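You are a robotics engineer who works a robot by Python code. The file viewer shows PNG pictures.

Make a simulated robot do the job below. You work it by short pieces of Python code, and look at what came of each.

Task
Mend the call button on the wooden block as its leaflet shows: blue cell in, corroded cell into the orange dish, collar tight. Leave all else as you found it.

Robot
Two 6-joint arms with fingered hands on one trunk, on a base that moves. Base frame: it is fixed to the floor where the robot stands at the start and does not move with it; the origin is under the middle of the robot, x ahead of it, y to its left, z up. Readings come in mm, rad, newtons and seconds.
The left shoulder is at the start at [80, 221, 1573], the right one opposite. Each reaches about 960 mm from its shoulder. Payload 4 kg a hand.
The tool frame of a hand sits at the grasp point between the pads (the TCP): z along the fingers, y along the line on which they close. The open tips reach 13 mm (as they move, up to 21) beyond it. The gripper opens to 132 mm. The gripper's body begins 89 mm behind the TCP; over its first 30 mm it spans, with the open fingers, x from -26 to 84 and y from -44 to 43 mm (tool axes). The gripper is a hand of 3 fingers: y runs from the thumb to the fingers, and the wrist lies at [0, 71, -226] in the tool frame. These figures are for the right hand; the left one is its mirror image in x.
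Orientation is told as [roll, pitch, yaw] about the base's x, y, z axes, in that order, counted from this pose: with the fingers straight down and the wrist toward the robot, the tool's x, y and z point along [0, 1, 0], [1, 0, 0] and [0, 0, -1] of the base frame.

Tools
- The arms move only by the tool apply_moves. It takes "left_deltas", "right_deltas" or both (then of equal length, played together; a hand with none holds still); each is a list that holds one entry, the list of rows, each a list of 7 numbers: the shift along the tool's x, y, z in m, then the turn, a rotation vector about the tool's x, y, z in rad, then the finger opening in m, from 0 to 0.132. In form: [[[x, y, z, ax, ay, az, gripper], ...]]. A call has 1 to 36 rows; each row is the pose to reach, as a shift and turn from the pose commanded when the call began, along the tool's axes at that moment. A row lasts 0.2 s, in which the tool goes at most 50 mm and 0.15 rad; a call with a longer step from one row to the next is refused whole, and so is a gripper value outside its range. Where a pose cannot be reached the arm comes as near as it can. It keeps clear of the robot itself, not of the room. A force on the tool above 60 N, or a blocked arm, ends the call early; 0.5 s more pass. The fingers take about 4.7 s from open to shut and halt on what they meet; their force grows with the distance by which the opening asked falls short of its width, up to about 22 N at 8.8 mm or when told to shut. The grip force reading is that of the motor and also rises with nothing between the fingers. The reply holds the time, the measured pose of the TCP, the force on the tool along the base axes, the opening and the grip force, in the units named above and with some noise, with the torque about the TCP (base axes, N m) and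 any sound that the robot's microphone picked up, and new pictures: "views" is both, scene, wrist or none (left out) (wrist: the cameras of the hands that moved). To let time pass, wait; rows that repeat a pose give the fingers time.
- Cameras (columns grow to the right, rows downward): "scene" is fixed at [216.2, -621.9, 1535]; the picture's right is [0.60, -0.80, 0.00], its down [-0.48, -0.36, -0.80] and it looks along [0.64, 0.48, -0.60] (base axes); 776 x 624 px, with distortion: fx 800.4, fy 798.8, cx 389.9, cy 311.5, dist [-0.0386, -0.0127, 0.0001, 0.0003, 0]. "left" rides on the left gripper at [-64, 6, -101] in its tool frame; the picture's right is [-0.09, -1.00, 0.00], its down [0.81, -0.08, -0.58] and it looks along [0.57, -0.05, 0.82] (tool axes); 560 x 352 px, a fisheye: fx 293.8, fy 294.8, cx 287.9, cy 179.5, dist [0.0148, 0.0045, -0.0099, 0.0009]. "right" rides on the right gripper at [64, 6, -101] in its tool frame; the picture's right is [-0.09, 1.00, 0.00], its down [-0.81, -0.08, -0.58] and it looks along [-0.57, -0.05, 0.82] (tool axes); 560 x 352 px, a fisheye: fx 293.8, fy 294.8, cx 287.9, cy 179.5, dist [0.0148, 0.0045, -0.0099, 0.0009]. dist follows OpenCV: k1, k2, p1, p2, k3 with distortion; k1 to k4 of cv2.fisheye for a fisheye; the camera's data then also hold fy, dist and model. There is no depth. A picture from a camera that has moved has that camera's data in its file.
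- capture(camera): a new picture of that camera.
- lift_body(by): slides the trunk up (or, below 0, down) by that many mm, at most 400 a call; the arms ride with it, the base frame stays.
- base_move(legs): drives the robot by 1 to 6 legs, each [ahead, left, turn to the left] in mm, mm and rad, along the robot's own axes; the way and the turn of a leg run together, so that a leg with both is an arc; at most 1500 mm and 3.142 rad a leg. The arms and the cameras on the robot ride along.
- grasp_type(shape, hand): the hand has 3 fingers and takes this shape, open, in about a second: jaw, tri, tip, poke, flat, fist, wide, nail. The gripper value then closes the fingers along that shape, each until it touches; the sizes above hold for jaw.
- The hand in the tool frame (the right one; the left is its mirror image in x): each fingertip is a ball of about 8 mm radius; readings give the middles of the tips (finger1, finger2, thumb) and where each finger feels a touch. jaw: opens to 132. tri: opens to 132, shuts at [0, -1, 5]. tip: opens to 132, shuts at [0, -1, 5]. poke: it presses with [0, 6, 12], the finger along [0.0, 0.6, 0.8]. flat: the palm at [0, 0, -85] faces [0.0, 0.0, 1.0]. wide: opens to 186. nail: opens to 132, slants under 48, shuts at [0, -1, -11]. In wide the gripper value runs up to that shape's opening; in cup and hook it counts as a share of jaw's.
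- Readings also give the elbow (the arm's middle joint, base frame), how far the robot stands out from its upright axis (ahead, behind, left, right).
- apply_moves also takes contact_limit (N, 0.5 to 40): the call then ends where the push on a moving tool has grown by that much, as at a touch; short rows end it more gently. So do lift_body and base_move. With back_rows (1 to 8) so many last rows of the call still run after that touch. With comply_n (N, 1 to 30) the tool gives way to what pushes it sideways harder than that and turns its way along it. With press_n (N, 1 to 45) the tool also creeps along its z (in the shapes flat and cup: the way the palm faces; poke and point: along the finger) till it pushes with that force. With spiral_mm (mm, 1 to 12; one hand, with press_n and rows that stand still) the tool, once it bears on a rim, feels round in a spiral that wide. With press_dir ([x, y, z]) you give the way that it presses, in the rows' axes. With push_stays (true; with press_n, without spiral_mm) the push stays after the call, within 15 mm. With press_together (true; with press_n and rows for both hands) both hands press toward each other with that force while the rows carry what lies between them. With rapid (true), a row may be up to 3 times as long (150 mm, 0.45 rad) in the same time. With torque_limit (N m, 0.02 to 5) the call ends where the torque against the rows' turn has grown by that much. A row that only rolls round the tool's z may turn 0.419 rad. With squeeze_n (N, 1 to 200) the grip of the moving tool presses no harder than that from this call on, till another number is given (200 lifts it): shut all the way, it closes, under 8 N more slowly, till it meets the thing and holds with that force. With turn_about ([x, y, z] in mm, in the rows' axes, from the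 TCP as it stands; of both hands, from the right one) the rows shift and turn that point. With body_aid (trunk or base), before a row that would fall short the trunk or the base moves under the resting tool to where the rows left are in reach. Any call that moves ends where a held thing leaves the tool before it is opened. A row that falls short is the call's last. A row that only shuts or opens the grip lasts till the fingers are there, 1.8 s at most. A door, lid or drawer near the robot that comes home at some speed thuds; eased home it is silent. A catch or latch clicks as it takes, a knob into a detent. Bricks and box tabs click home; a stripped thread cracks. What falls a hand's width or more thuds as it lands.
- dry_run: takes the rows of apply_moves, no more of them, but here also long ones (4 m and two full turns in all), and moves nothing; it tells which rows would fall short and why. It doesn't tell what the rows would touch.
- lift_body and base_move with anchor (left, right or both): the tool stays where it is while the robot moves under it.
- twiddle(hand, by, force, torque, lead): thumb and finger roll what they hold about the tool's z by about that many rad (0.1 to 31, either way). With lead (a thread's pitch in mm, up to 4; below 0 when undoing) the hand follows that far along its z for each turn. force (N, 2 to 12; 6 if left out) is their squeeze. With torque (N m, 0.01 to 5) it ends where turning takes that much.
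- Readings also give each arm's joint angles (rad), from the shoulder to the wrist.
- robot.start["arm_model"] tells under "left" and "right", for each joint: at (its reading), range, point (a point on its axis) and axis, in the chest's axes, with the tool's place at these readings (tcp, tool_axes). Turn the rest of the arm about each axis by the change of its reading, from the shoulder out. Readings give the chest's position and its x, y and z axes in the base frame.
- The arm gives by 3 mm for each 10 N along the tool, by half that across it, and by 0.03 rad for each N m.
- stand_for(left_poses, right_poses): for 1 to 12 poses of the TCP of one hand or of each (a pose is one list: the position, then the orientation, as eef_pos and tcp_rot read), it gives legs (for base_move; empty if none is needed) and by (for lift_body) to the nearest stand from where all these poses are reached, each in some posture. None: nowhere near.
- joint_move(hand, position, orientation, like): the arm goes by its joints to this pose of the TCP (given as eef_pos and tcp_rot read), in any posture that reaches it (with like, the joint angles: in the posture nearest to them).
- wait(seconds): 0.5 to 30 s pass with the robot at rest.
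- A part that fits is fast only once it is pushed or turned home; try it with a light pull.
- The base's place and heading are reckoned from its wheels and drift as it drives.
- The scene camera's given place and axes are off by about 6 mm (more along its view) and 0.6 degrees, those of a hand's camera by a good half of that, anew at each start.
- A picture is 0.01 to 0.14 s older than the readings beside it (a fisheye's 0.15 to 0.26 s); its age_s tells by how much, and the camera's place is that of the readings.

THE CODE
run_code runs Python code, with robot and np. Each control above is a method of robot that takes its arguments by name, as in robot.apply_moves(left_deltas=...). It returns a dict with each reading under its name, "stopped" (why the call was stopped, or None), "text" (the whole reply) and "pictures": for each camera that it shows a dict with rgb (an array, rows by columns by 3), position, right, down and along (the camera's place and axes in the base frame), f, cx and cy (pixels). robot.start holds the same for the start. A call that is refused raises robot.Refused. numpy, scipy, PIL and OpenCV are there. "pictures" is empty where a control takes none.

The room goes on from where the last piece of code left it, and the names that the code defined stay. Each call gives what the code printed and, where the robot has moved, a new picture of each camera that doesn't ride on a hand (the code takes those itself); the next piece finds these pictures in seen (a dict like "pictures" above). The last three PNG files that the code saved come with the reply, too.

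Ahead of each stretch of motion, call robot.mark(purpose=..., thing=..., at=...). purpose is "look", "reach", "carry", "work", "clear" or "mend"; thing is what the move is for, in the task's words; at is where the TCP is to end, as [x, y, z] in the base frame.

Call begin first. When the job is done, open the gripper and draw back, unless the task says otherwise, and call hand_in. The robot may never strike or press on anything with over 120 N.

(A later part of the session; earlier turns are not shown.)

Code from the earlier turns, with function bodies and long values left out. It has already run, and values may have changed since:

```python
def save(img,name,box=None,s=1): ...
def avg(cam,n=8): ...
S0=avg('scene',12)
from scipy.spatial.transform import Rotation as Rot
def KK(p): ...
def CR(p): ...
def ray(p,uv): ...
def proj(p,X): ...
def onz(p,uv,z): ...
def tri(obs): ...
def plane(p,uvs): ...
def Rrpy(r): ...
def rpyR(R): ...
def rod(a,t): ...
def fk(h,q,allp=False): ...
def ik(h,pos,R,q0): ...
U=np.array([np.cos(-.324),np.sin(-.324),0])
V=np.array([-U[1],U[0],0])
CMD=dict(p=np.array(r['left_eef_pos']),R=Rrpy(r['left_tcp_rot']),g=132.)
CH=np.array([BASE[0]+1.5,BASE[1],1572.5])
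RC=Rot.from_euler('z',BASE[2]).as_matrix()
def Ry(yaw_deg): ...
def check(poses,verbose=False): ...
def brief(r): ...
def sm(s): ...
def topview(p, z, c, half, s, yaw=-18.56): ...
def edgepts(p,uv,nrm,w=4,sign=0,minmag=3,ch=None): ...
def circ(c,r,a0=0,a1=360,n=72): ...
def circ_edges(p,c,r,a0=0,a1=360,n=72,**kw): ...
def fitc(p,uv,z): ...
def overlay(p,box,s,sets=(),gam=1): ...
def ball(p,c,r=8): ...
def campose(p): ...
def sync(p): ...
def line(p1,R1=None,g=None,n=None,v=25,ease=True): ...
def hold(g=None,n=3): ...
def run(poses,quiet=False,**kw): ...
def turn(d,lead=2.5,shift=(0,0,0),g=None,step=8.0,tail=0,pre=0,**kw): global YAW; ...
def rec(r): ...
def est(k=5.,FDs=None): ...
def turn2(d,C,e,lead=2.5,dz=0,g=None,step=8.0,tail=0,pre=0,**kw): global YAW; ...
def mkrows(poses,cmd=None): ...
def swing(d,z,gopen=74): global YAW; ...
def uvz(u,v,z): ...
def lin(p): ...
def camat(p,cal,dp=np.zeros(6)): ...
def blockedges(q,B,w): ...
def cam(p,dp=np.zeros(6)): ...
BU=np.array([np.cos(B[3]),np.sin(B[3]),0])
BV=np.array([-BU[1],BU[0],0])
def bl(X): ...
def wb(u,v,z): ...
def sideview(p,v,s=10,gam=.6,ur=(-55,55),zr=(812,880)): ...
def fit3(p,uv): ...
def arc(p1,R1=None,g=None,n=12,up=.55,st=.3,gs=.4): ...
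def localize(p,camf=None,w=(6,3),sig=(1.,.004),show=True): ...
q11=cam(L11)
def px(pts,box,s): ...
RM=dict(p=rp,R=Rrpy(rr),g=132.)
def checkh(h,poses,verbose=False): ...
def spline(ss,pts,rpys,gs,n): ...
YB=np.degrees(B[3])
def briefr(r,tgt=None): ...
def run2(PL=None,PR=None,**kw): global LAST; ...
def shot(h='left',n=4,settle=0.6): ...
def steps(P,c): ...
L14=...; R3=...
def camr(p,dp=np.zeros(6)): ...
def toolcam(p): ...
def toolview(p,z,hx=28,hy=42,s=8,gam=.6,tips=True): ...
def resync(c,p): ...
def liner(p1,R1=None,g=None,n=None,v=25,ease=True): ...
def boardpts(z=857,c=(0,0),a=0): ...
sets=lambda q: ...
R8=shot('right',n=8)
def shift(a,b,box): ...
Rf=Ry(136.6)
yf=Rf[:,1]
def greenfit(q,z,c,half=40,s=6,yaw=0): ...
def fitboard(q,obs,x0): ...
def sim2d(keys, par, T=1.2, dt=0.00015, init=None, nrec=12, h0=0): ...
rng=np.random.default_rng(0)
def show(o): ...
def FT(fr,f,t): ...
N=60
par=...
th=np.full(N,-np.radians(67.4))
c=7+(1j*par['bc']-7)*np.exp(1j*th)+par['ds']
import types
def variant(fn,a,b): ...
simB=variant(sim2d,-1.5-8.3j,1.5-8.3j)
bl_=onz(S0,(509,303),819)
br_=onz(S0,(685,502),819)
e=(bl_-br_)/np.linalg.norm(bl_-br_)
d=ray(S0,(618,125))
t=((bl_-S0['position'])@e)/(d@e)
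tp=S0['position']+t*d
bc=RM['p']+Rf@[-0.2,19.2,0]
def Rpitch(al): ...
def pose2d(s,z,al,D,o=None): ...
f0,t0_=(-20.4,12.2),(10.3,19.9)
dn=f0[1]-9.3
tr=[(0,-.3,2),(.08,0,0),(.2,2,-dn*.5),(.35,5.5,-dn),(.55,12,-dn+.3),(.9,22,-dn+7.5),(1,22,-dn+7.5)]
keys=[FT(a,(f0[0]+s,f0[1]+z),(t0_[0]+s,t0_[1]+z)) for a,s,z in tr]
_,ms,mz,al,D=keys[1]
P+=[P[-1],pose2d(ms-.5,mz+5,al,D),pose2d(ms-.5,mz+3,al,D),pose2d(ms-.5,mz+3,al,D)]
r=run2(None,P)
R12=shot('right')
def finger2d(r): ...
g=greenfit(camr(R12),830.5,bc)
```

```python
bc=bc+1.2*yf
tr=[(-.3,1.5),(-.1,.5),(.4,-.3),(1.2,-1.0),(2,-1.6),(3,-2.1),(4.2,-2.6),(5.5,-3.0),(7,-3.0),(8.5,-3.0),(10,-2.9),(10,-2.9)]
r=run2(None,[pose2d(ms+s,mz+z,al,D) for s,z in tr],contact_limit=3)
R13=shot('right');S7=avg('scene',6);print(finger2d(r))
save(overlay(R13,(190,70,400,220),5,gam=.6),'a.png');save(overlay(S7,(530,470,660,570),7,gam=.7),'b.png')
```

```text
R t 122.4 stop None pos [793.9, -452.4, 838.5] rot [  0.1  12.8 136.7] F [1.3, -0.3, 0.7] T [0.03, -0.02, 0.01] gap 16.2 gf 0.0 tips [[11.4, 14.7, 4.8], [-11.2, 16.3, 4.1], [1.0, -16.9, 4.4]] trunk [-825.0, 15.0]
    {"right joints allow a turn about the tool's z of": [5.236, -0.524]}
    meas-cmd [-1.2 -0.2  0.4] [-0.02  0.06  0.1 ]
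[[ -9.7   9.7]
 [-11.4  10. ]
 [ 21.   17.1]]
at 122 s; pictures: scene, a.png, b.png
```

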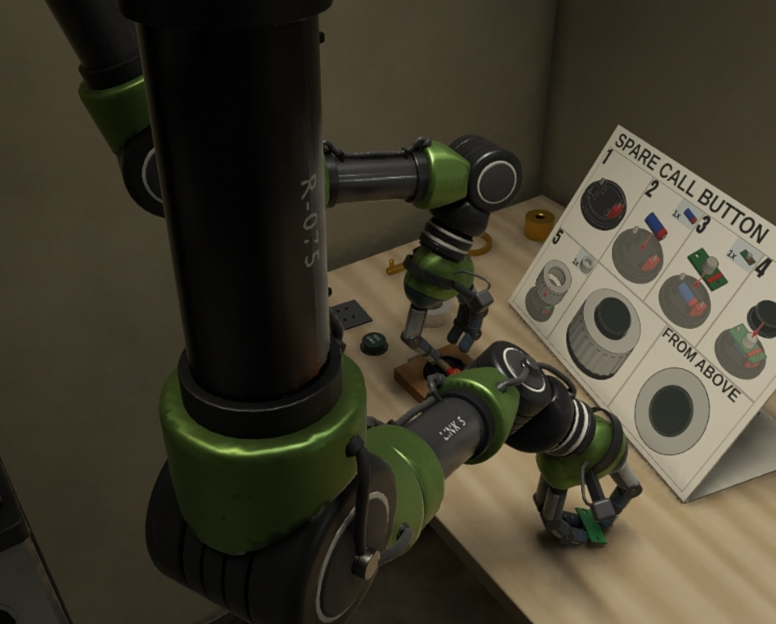

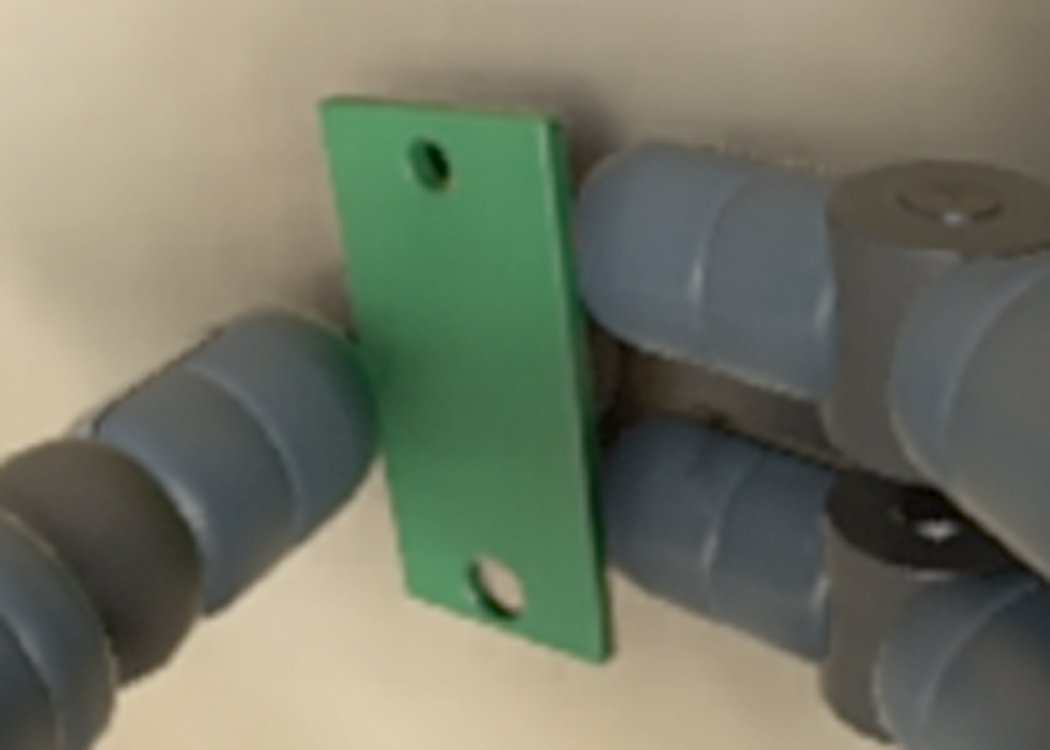

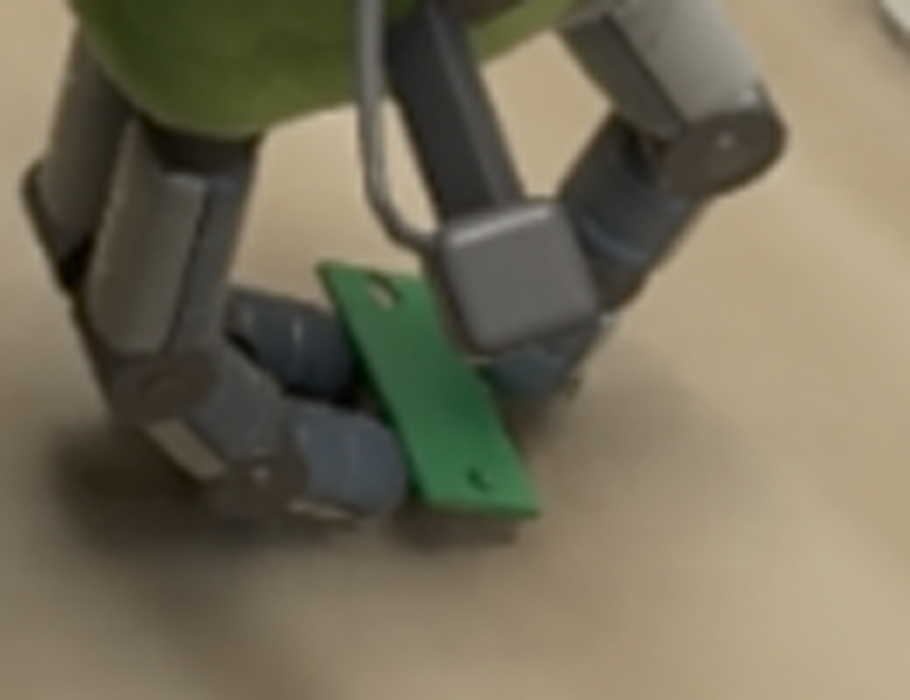

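```python
tr=[(11.5,-2.8),(13,-2.3),(14.5,-1.3),(16,-.2),(17.5,1),(19,2.3),(20.5,3.6),(21.5,4.7),(22,5.3),(22,5.3)]
r=run2(None,[pose2d(ms+s,mz+z,al,D) for s,z in tr],contact_limit=3)
R14=shot('right');S7=avg('scene',6);print(finger2d(r))
save(overlay(R14,(190,70,400,220),5,gam=.6),'a.png');save(overlay(S7,(530,470,660,570),7,gam=.7),'b.png')
```

```text
R t 124.5 stop None pos [803.0, -461.0, 846.1] rot [  0.1  12.8 136.7] F [-0.2, 0.4, -0.3] T [0.01, 0.0, 0.05] gap 16.2 gf 0.1 tips [[11.7, 16.3, 5.3], [-11.2, 16.3, 4.1], [1.0, -16.9, 4.4]] trunk [-825.0, 15.0]
    {"right joints allow a turn about the tool's z of": [5.236, -0.524]}
    meas-cmd [-0.8 -0.6 -0.2] [-0.02  0.06  0.1 ]
[[ 0.9 17. ]
 [ 0.6 18.2]
 [33.  25.3]]
at 125 s; pictures: scene, a.png, b.png
```

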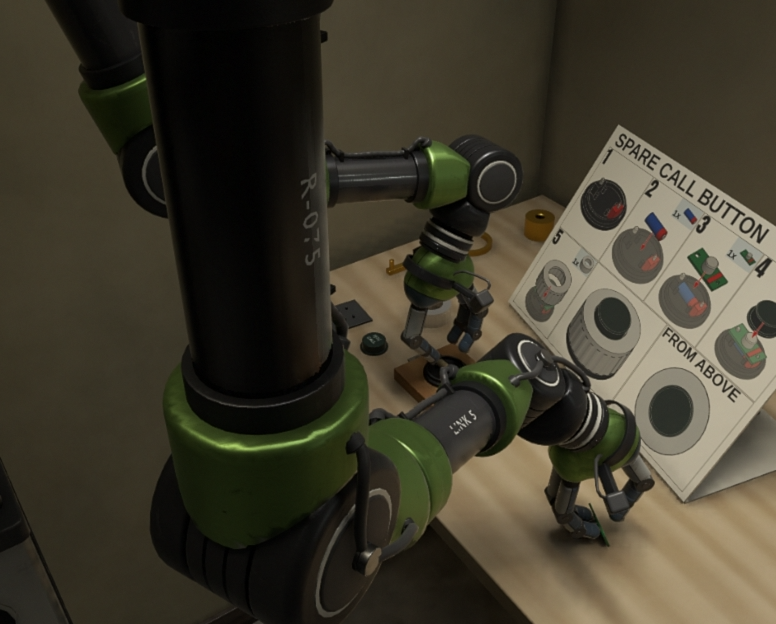

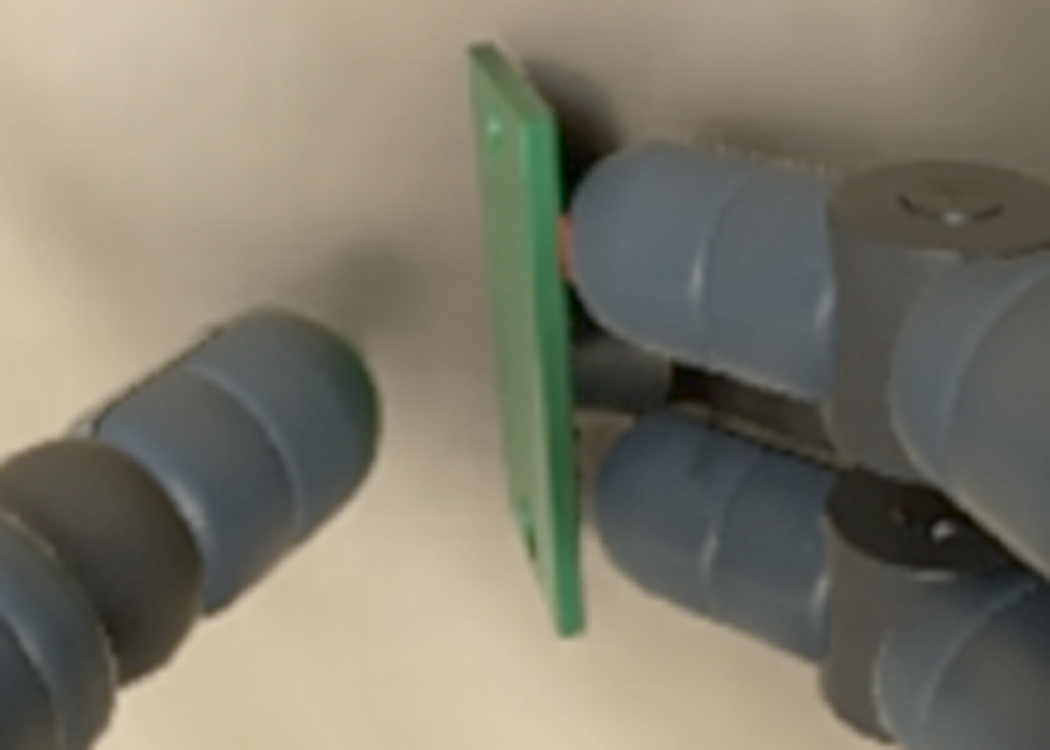

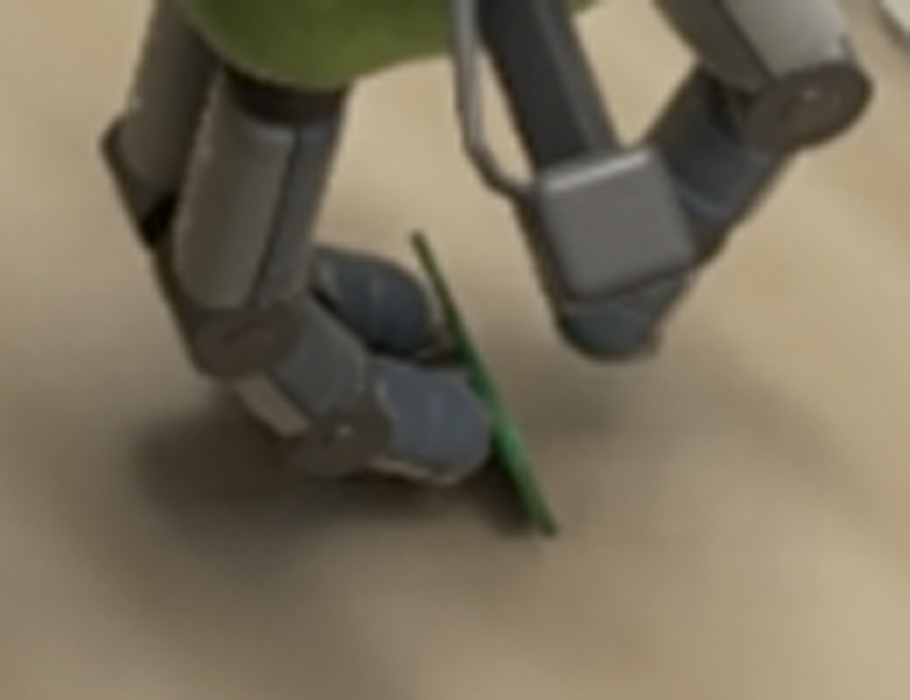

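```python
def onx(q,uv,x):
    d=ray(q,uv);return q['position']+d*(x-q['position'][0])/d[0]
q=toolcam(R8)
kn=[onx(q,(118,219),11),onx(q,(213,182),0),onx(q,(250,153),0),onx(q,(376,110),22),onx(q,(461,157),23)];print(np.round(kn,1))
for al_ in [-30,-35,-40]:
    R=Rpitch(al_-2);print(al_,[round((R@(k-kn[2]))[2],1) for k in kn[:2]])
b=np.array([190,70]);q=camr(R14)
x0=np.r_[bc-13*yf+[0,0,830],Rot.from_matrix(Rpitch(-67)).as_rotvec()]
x=fitboard(q,[((23,-11,0),px((469,47),b,5)),((23,11,0),px((520,122),b,5)),((23,11,2),px((556,118),b,5)),((23,-11,2),px((493,44),b,5)),((-23,11,0),px((558,637),b,5)),((-23,11,2),px((584,633),b,5)),((-23,-11,0),px((506,500),b,5))],x0)
Rb=Rot.from_rotvec(x[3:]).as_matrix();print('s',-(x[:3]-bc)@yf,'x',(x[:3]-bc)@Rf[:,0],'z',x[2],np.degrees(Rot.from_matrix(Rf.T@Rb).as_euler('xyz')))
save(overlay(R14,(60,100,300,300),4,gam=.5),'a.png')
```

```text
[[ 11.  -44.8 -42.8]
 [  0.  -25.8 -12.8]
 [  0.  -14.5   5.2]
 [ 22.   29.  -13.7]
 [ 23.   41.2 -44.2]]
-30 [np.float64(24.7), np.float64(9.3)]
-35 [np.float64(20.2), np.float64(7.6)]
-40 [np.float64(15.4), np.float64(5.8)]
pos [ 805.344 -460.691  829.971] rot [  52.04  -123.015  -80.218] res 0.9438981166941858
s 16.87072838021445 x -0.8256764257073548 z 829.9707608963989 [-66.09   -0.302   0.936]
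at 125 s; pictures: a.png
```

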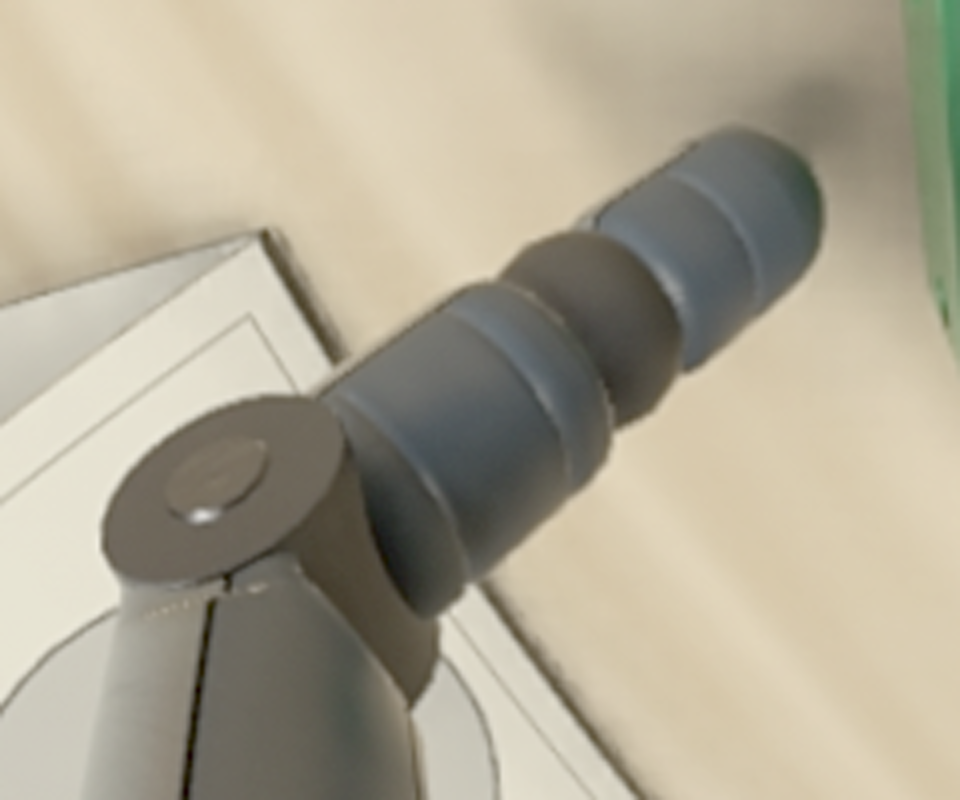

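```python
th=np.full(N,-np.radians(67.4));c=7+(1j*par['bc']-7)*np.exp(1j*th)+par['ds']+2.2
K2=[(0,16,21.3,14,32),(.15,15,15.6,-8,25),(.3,16.5,16.6,-25,21.3),(.45,19.5,17.1,-40,21.3),(.6,22,16.6,-40,18.0),(.75,28,17.3,-33,26),(1,41,20,-15,50)]
for fn in (sim2d,simB):
    o,_=fn(K2,par,T=2,init=(c,th),nrec=10);show(o);print()
```

```text
0.1 phi [67. 67. 67. 67. 67.] s [12.3 13.3 14.3] z 9.3 pen [-1.83 -1.16]
0.2 phi [67. 67. 68. 70. 72.] s [13.  13.7 14.5] z 9.4 pen [0.01 0.01]
0.3 phi [79. 80. 81. 81. 81.] s [13.5 14.4 15. ] z 10.4 pen [0.04 0.08]
0.4 phi [90. 90. 91. 91. 91.] s [14.4 15.3 16. ] z 11.0 pen [0.03 0.03]
0.5 phi [101. 101. 101. 101. 101.] s [15.2 16.2 16.9] z 11.5 pen [0.02 0.03]
0.6 phi [111. 112. 115. 118. 118.] s [15.4 16.4 17.2] z 11.9 pen [0.17 0.32]
0.7 phi [113. 119. 130. 133. 135.] s [18.3 19.4 20.2] z 11.1 pen [0.   0.01]
0.8 phi [114. 150. 165. 180. 180.] s [22.  24.  24.7] z 6.5 pen [-1.11  0.  ]
0.9 phi [112. 180. 180. 180. 180.] s [22.8 24.5 26. ] z 3.9 pen [-8.89 -8.43]
1.0 phi [111. 180. 180. 180. 180.] s [22.8 24.5 26.1] z 3.9 pen [-8.89 -8.41]

0.1 phi [67. 67. 67. 67. 67.] s [12.3 13.3 14.3] z 9.3 pen [-1.83 -1.16]
0.2 phi [67. 67. 68. 70. 72.] s [13.  13.7 14.5] z 9.4 pen [0.01 0.01]
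0.3 phi [79. 80. 81. 81. 81.] s [13.5 14.4 15. ] z 10.4 pen [0.04 0.09]
0.4 phi [90. 90. 91. 91. 91.] s [14.4 15.3 16. ] z 11.0 pen [0.03 0.03]
0.5 phi [101. 101. 101. 101. 101.] s [15.2 16.2 16.9] z 11.5 pen [0.02 0.03]
0.6 phi [111. 112. 115. 118. 118.] s [15.4 16.4 17.2] z 11.9 pen [0.17 0.32]
0.7 phi [113. 119. 130. 133. 135.] s [18.3 19.4 20.2] z 11.1 pen [0.   0.01]
0.8 phi [114. 150. 165. 180. 180.] s [22.  24.  24.7] z 6.5 pen [-1.11  0.  ]
0.9 phi [112. 180. 180. 180. 180.] s [22.8 24.5 26. ] z 3.9 pen [-8.89 -8.43]
1.0 phi [111. 180. 180. 180. 180.] s [22.8 24.5 26.1] z 3.9 pen [-8.89 -8.41]
at 125 s; pictures: none, as the robot has not moved
```

```python
def seq(keys,ns):
    P=[]
    for a,b,n in zip(keys,keys[1:],ns):
        for i in range(1,n+1):
            x=np.array(a)+(np.array(b)-np.array(a))*i/n;p,R,g=pose2d(*x);P.append((p,R,max(b[3]-16.8,0)))
    return P
k0=(ms+22,mz+5.3,al,D)
P=seq([k0,(15.5,17.5,3,D),(15,15.6,-8,24.8),(16.5,16.4,-25,21.0),(19.5,16.9,-39,21.0)],[3,4,5,4])
print(steps(P,RM));checkh('right',P)
r=run2(None,P+[P[-1]],contact_limit=3,squeeze_n=3)
R15=shot('right');S7=avg('scene',6);print(finger2d(r))
save(overlay(R15,(190,70,400,220),5,gam=.6),'a.png');save(overlay(S7,(550,470,680,570),7,gam=.7),'b.png')
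```

```text
(np.float64(1.2559031328728305), 0.06446168964731791)
right ik worst 0.0 margin 0.339 maxstep 0.113 qend [-0.038  0.341  0.     0.807  0.008 -1.164 -2.663]
R t 128.6 stop None pos [807.3, -465.8, 841.0] rot [  0.1 -40.6 136.7] F [-0.5, 0.5, -0.1] T [-0.01, 0.0, -0.02] gap 6.5 gf 3.4 tips [[11.7, 8.9, 3.8], [-12.5, 9.8, 5.2], [0.2, -9.8, 3.2]] trunk [-825.0, 15.0]
    {'right_touch': [[8.5, 5.6, 5.4], [-7.7, 5.1, 4.4], [0.1, -3.2, 6.1]], "right joints allow a turn about the tool's z of": [0.698, -0.175]}
    meas-cmd [-1.4 -0.8 -0.1] [-0.3  -0.19  0.13]
[[13.1 23.6]
 [11.5 23.1]
 [27.6 11.8]]
at 129 s; pictures: scene, a.png, b.png
```

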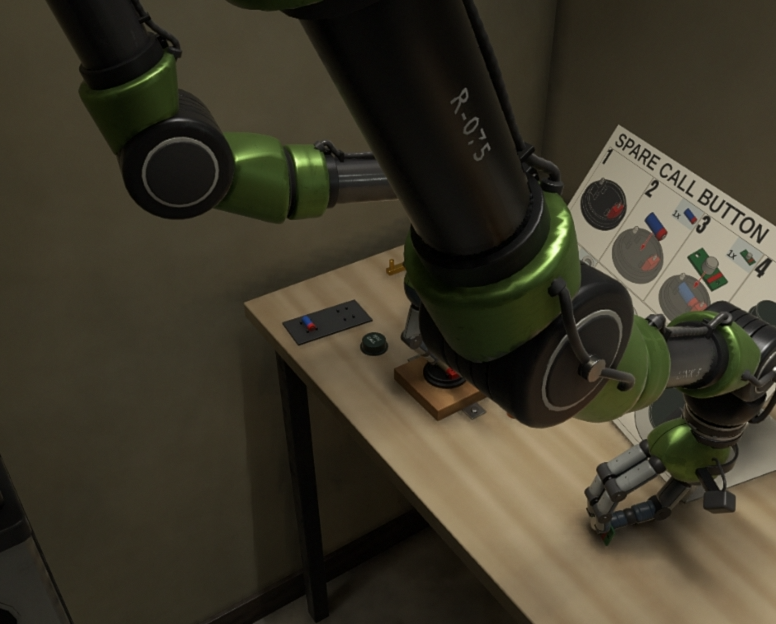

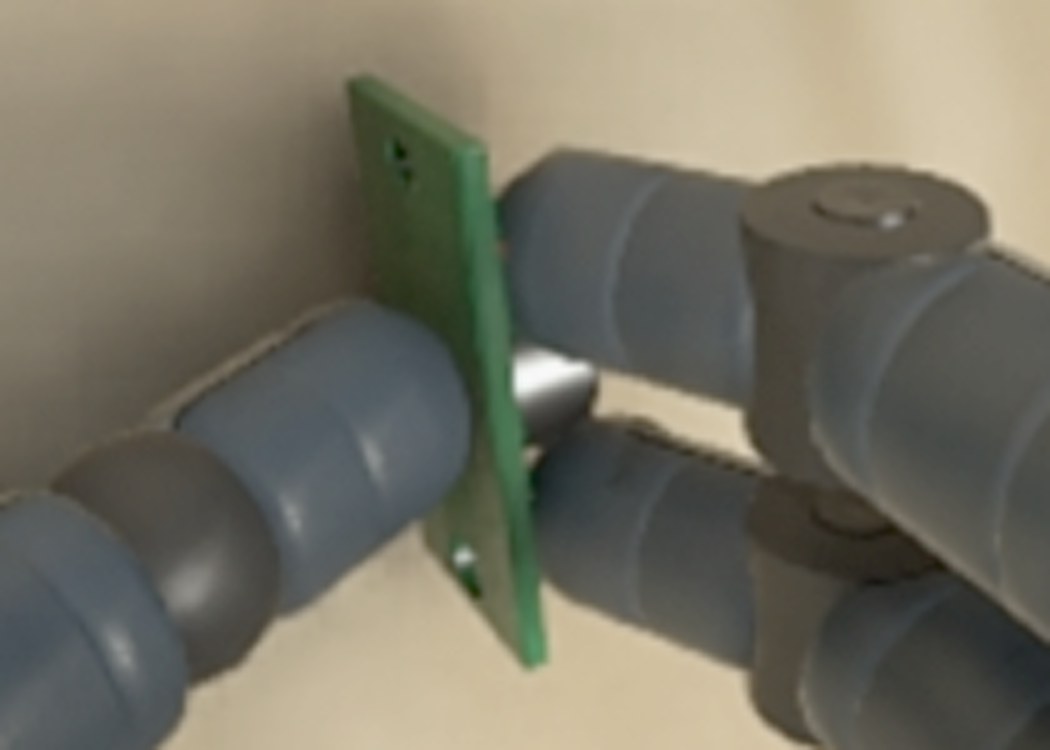

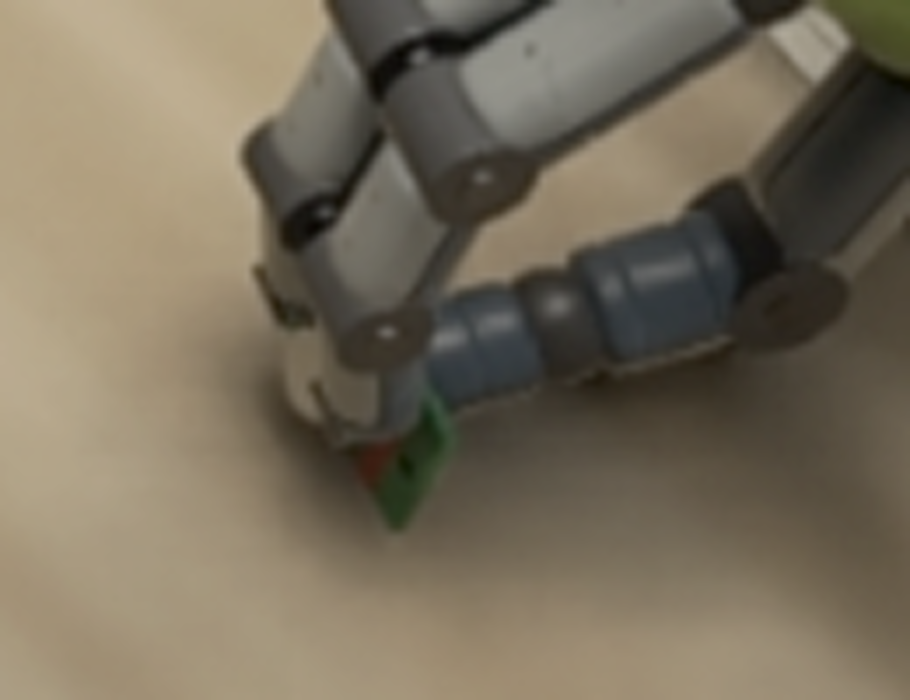

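```python
q=camr(R15)
x0=np.r_[bc-18*yf+[0,0,831],Rot.from_matrix(Rpitch(-108)).as_rotvec()]
x=fitboard(q,[((23,-11,0),px((345,78),b,5)),((23,11,0),px((455,148),b,5)),((23,11,2),px((487,142),b,5)),((23,-11,2),px((369,73),b,5)),((-23,11,0),px((527,669),b,5)),((-23,11,2),px((549,663),b,5)),((-23,-11,0),px((426,541),b,5))],x0)
Rb=Rot.from_rotvec(x[3:]).as_matrix();print('s',-(x[:3]-bc)@yf,'x',(x[:3]-bc)@Rf[:,0],'z',x[2],np.degrees(Rot.from_matrix(Rf.T@Rb).as_euler('xyz')))
print(x[:3]+Rb@[23,-11,0],x[:3]+Rb@[-23,-11,0])
```

```text
pos [ 806.246 -461.936  830.637] rot [  37.279  -82.777 -109.536] res 0.604722681649605
s 18.38186996256791 x -0.5404552893577512 z 830.6373263282339 [-105.709   -0.3     -1.494]
[ 788.705 -477.023  819.928] [ 819.428 -442.789  820.169]
at 129 s; pictures: none, as the robot has not moved
```

```python
P=seq([(19.5,16.9,-39,21.0),(24,16.5,-45,21.0)],[4])
P=[(p,R,RM['g']) for p,R,g in P]
if checkh('right',P)<0.003:
    r=run2(None,P+[P[-1]],contact_limit=4)
    R16=shot('right');S7=avg('scene',6);print(finger2d(r))
    save(overlay(R16,(190,70,400,220),5,gam=.6),'a.png');save(overlay(S7,(550,470,680,570),7,gam=.7),'b.png')
```

```text
right ik worst 0.0 margin 0.287 maxstep 0.108 qend [-0.012  0.508  0.     0.486  0.059 -1.105 -2.715]
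R t 130.1 stop None pos [810.7, -469.4, 840.0] rot [ -0.1 -46.8 136.8] F [0.6, 0.2, -0.7] T [-0.01, -0.04, -0.02] gap 6.5 gf 2.6 tips [[11.7, 8.9, 3.8], [-12.5, 9.8, 5.2], [0.2, -9.8, 3.2]] trunk [-825.0, 15.0]
    {'right_touch': [[8.2, 5.4, 5.0], [-7.4, 4.7, 5.1], [-0.1, -3.2, 5.9]], "right joints allow a turn about the tool's z of": [0.175, -0.175]}
    meas-cmd [-1.6 -1.  -0.4] [-0.04 -0.1   0.12]
[[18.3 23.8]
 [16.7 23.5]
 [31.5 10.6]]
at 130 s; pictures: scene, a.png, b.png
```

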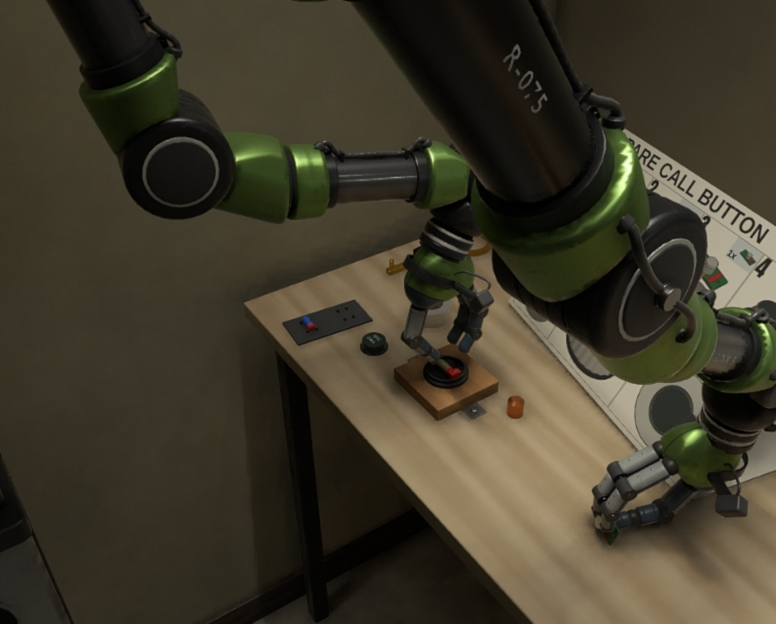

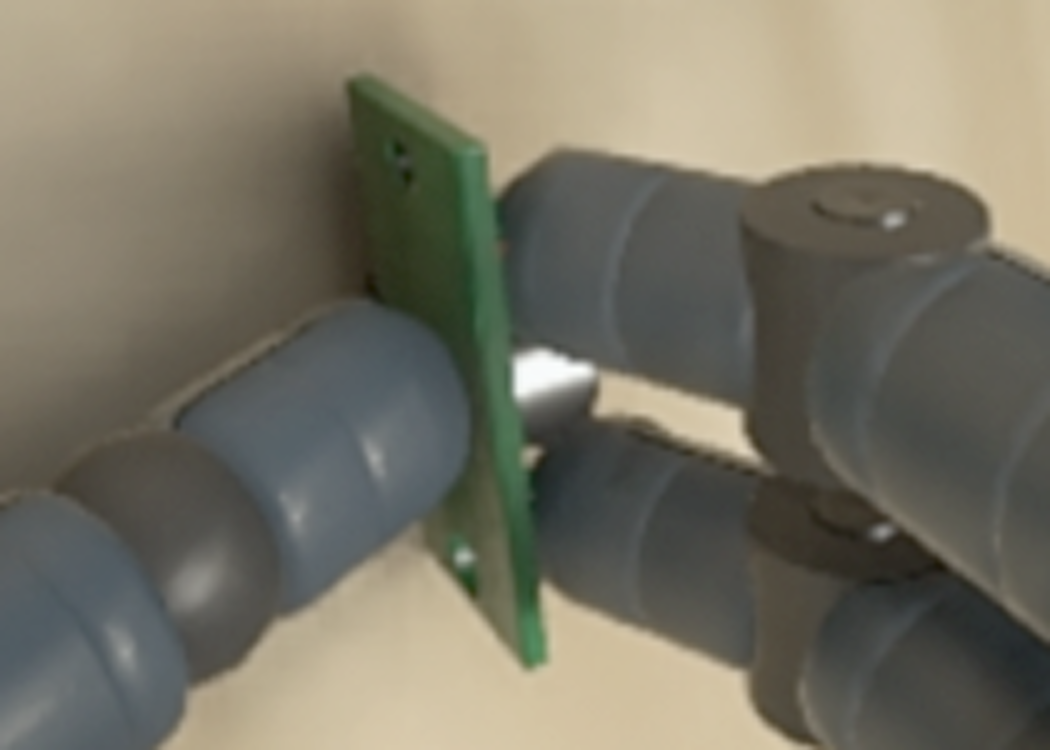

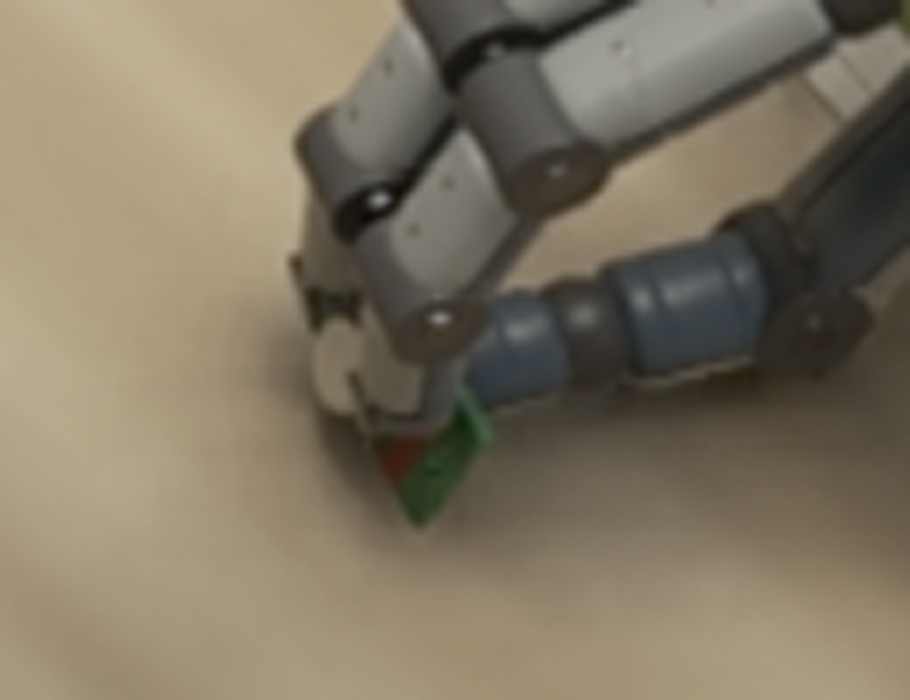

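```python
ks=[(24,16.5,-45,21.0),FT(0,(22.5,24.5),(45.5,11.5))[1:],FT(0,(28,27.5),(62,14))[1:],FT(0,(29,36),(73,34))[1:]]
P=seq(ks,[4,4,4]);print(steps(P,RM))
if checkh('right',P)<0.003:
    r=run2(None,P+[P[-1]],contact_limit=4)
    R17=shot('right');S7=avg('scene',6);print(finger2d(r))
    save(overlay(R17,(190,50,400,200),5,gam=.6),'a.png');save(overlay(S7,(550,470,680,570),7,gam=.7),'b.png')
```

```text
(np.float64(3.838824727641425), 0.08406485907588608)
right ik worst 0.0 margin 0.317 maxstep 0.169 qend [-0.199 -0.029  0.     1.392 -0.477 -0.889 -2.284]
R t 133.1 stop None pos [828.6, -485.5, 859.8] rot [  0.2  -3.5 137.1] F [-0.5, -0.5, -0.3] T [0.0, -0.02, 0.0] gap 26.0 gf 0.0 tips [[11.5, 21.6, 4.6], [-12.2, 21.1, 5.6], [-0.8, -23.8, 3.9]] trunk [-825.0, 15.0]
    {"right joints allow a turn about the tool's z of": [5.585, -0.349]}
    meas-cmd [-0.9 -0.8 -0.4] [-0.14  0.1   0.52]
[[29.1 36.4]
 [29.5 35.4]
 [74.5 34.3]]
at 133 s; pictures: scene, a.png, b.png
```

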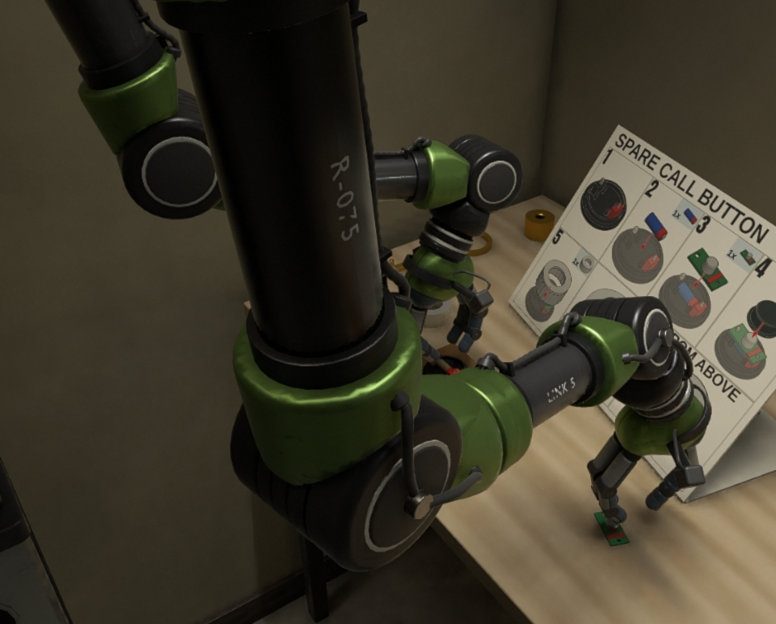

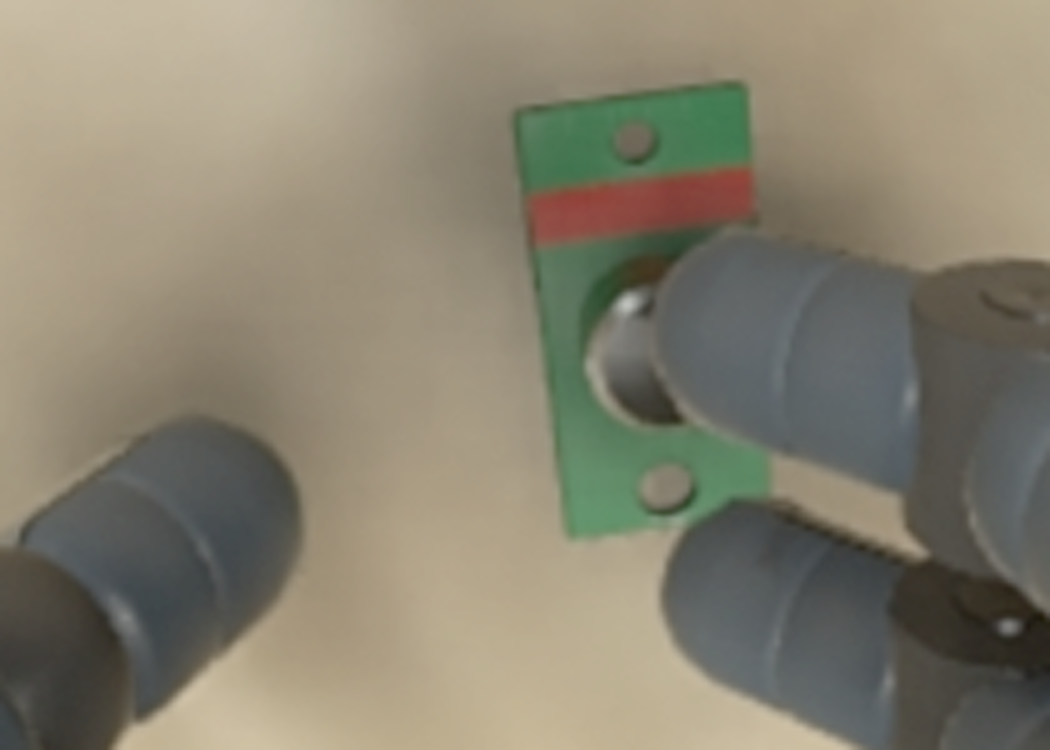

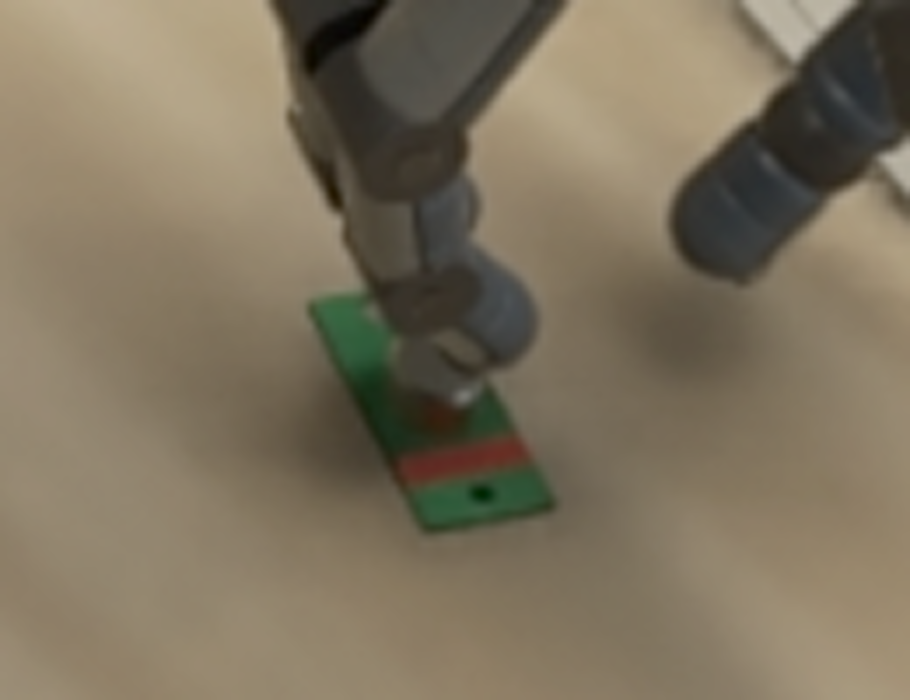

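```python
g=greenfit(camr(R17),821.3,bc-30*yf);print(g);BOARD_T=g
q14=cam(L14,np.array([0.5,0.5,-1,0,0,0]));qr3=camr(R3,R3['d'])
b=np.array([30,0])
# chock by the red end, far side: top corner and foot in L11
top=px((640,415),b,9);foot=px((672,402),b,9);top2=px((665,480),b,9);foot2=px((700,462),b,9)
for t_,f_ in ((top,foot),(top2,foot2)):
    F_=onz(q11,f_,822);d=ray(q11,t_);k=((F_-q11['position'])[:2]@d[:2])/(d[:2]@d[:2]);print(bl(F_),bl(q11['position']+k*d))
save(overlay(L14,(295,95,365,170),12,gam=.6),'a.png')
def Rpinch(h,sgn,tau,au=None):
    # sgn +1: fingers on the far side
    u=BU if au is None else au;m=1 if h=='left' else -1
    ep_t=np.array([.496*m,.868,0]);ea_t=np.array([.868*m,-.496,0]);z_t=np.array([0,0,1.])
    ep=sgn*u;ea=m*np.cross(ep,[0,0,-1.]);t=np.radians(tau);dn=np.array([0,0,-1.])
    M=np.c_[ep,ea*np.cos(t)+dn*np.sin(t),dn*np.cos(t)-ea*np.sin(t)]@np.linalg.inv(np.c_[ep_t,ea_t,z_t])
    return Rot.from_matrix(M).as_matrix()
def ppinch(h,c,R): return np.array(c)-R@[6 if h=='left' else -6,-.35,4.65]
def ikall(h,p,R,dz=0):
    out=[]
    for q5 in (-.8,.8):
        for q7 in (-2.3,0,2.3):
            q,e=ik(h,RC.T@(p-CH-[0,0,dz]),RC.T@R,[0,.2,0,1,q5,-1.3,q7])
            if e<.003 and not any(abs(q-o).max()<.05 for o in out): out.append(q.round(2))
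    return out
for h,c in (('right',wb(0,0,856)),('right',wb(0,0,885)),('left',wb(0,0,856)),('left',wb(0,0,885)),('left',wb(-89.5,214,832))):
    for sg in (1,-1):
        R=Rpinch(h,sg,45);p=ppinch(h,c,R);w=p+R@[0,71,-226];print(h,bl(c),sg,'wrist',round(w@U),round(w@V),round(w[2]),ikall(h,p,R),np.degrees(rpyR(R)).round())
```

```text
(array([ 816.747, -470.934]), np.float64(47.3), np.float64(22.3), np.float64(49.0))
[-82.717 202.769 822.   ] [-82.725 202.741 824.914]
[-83.042 199.4   822.   ] [-83.074 199.266 825.307]
right [  0.   0. 856.] 1 wrist 977 -30 1048 [array([-0.45,  0.52,  0.  ,  0.48,  0.57, -1.45, -0.5 ])] [ 41. -21.   3.]
right [  0.   0. 856.] -1 wrist 861 240 1048 [] [  41.  -21. -177.]
right [  0.   0. 885.] 1 wrist 977 -30 1077 [array([-0.45,  0.41,  0.  ,  0.77,  0.57, -1.6 , -0.4 ])] [ 41. -21.   3.]
right [  0.   0. 885.] -1 wrist 861 240 1077 [] [  41.  -21. -177.]
left [  0.   0. 856.] 1 wrist 979 238 1048 [array([ 0.08,  0.31,  0.  ,  0.82,  0.26, -1.78, -0.9 ])] [-41. -21. -41.]
left [  0.   0. 856.] -1 wrist 859 -29 1048 [array([-0.62,  0.13,  0.  ,  1.07, -0.75, -1.  , -2.95]), array([-0.62,  0.13,  0.  ,  1.07,  2.39,  1.  ,  0.2 ])] [-41. -21. 139.]
left [  0.   0. 885.] 1 wrist 979 238 1077 [array([ 0.08,  0.25,  0.  ,  1.  ,  0.27, -1.9 , -0.87])] [-41. -21. -41.]
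left [  0.   0. 885.] -1 wrist 859 -29 1077 [] [-41. -21. 139.]
left [-89.5 214.  832. ] 1 wrist 892 453 1024 [array([ 0.62,  0.35,  0.  ,  0.67, -0.08, -1.71, -1.38])] [-41. -21. -41.]
left [-89.5 214.  832. ] -1 wrist 771 186 1024 [array([-0.06, -0.26,  0.  ,  1.4 , -0.62, -0.61,  2.83])] [-41. -21. 139.]
at 133 s; pictures: a.png
```

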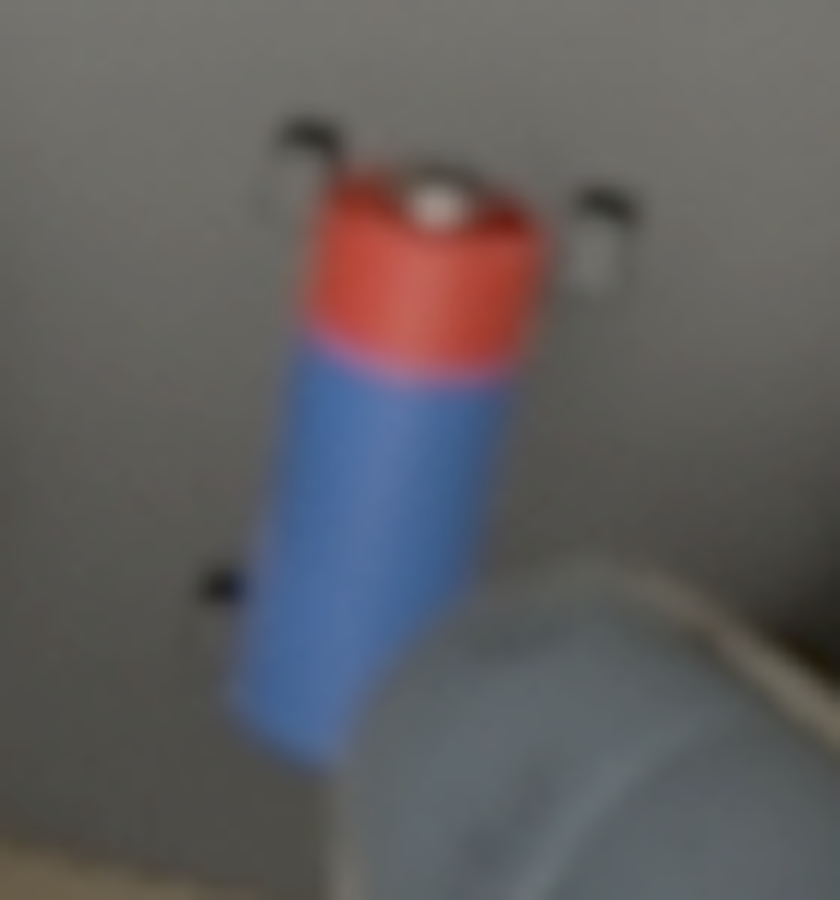

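```python
n=19
PR=spline([0,.3,.65,1],[RM['p'],uvz(915,-190,900),uvz(895,-170,915),uvz(895,-130,915)],[np.degrees(rpyR(RM['R'])),[0,-3,101],[0,-9,55],[5,-14,10]],[RM['g'],18,18,18],n)
hb=np.array([890.5,38.3,858])
PL=spline([0,.1,.55,.85,1],[CMD['p'],CMD['p']+BV*8,wb(-58,150,880),hb+[0,0,3],hb],[np.degrees(rpyR(CMD['R'])),[0,-8,YB],[0,-12,YB-2],[0,-7,YB-4],[0,-6,YB-4]],[24,24,20,20,20],n)
print(steps(PL,CMD),steps(PR,RM));checkh('left',PL);checkh('right',PR)
dr=robot.dry_run(left_deltas=[mkrows(PL)],right_deltas=[mkrows(PR,RM)])['text'];print(dr)
if 'every row' in dr:
    robot.mark(purpose='reach',thing='corroded cell (right hand) and blue cell (left hand)',at=[903,-190,862])
    r=run2(PL,PR);R18=shot('right');L17=shot(n=6,settle=0)
    save(R18['rgb'],'a.png',None,2);save(overlay(L17,(220,60,360,200),6,gam=.6),'b.png')
```

```text
(np.float64(22.01334268529549), 0.022284453862742245) (np.float64(10.352211899723681), 0.12456525744927813)
left ik worst 0.0 margin 0.03 maxstep 0.065 qend [ 0.327 -0.01   0.     1.371 -0.243 -1.906 -0.434]
right ik worst 0.0 margin 0.009 maxstep 0.129 qend [-0.262  0.026  0.     1.511 -0.036 -1.998 -0.273]
every row is in reach
left fingertips at the last pose, as now bent (base frame): [[903.0, 20.0, 856.0], [911.0, 42.0, 855.0], [870.0, 47.0, 852.0]]
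right fingertips at the last pose, as now bent (base frame): [[825.0, -392.0, 916.0], [829.0, -416.0, 913.0], [784.0, -412.0, 905.0]]
t 137.5 stop None pos [889.7, 38.2, 857.6] rot [  0.1  -6.  -23.6] F [-0.1, 0.5, -0.1] T [0.01, 0.01, -0.03] gap 22.9 gf 0.0 tips [[-11.9, 17.9, 4.4], [12.5, 18.0, 5.0], [-0.2, -20.1, 4.8]]
    {"left joints allow a turn about the tool's z of": [2.443, -3.491]}
    meas-cmd [-0.8 -0.1 -0.4] [ 0.05 -0.04 -0.44] [-825.0, 15.0]
R t 137.5 stop None pos [805.7, -406.6, 915.1] rot [  4.8 -13.8  10.4] F [-0.2, 1.1, -0.4] T [0.0, -0.01, 0.01] gap 18.3 gf 0.0 tips [[11.8, 17.3, 4.0], [-12.7, 16.5, 5.1], [-0.4, -19.1, 4.0]] trunk [-825.0, 15.0]
    {"right joints allow a turn about the tool's z of": [0.175, -2.618]}
    meas-cmd [-1.3  1.6  0.1] [-0.27  0.15  0.31]
at 138 s; pictures: scene, a.png, b.png
```

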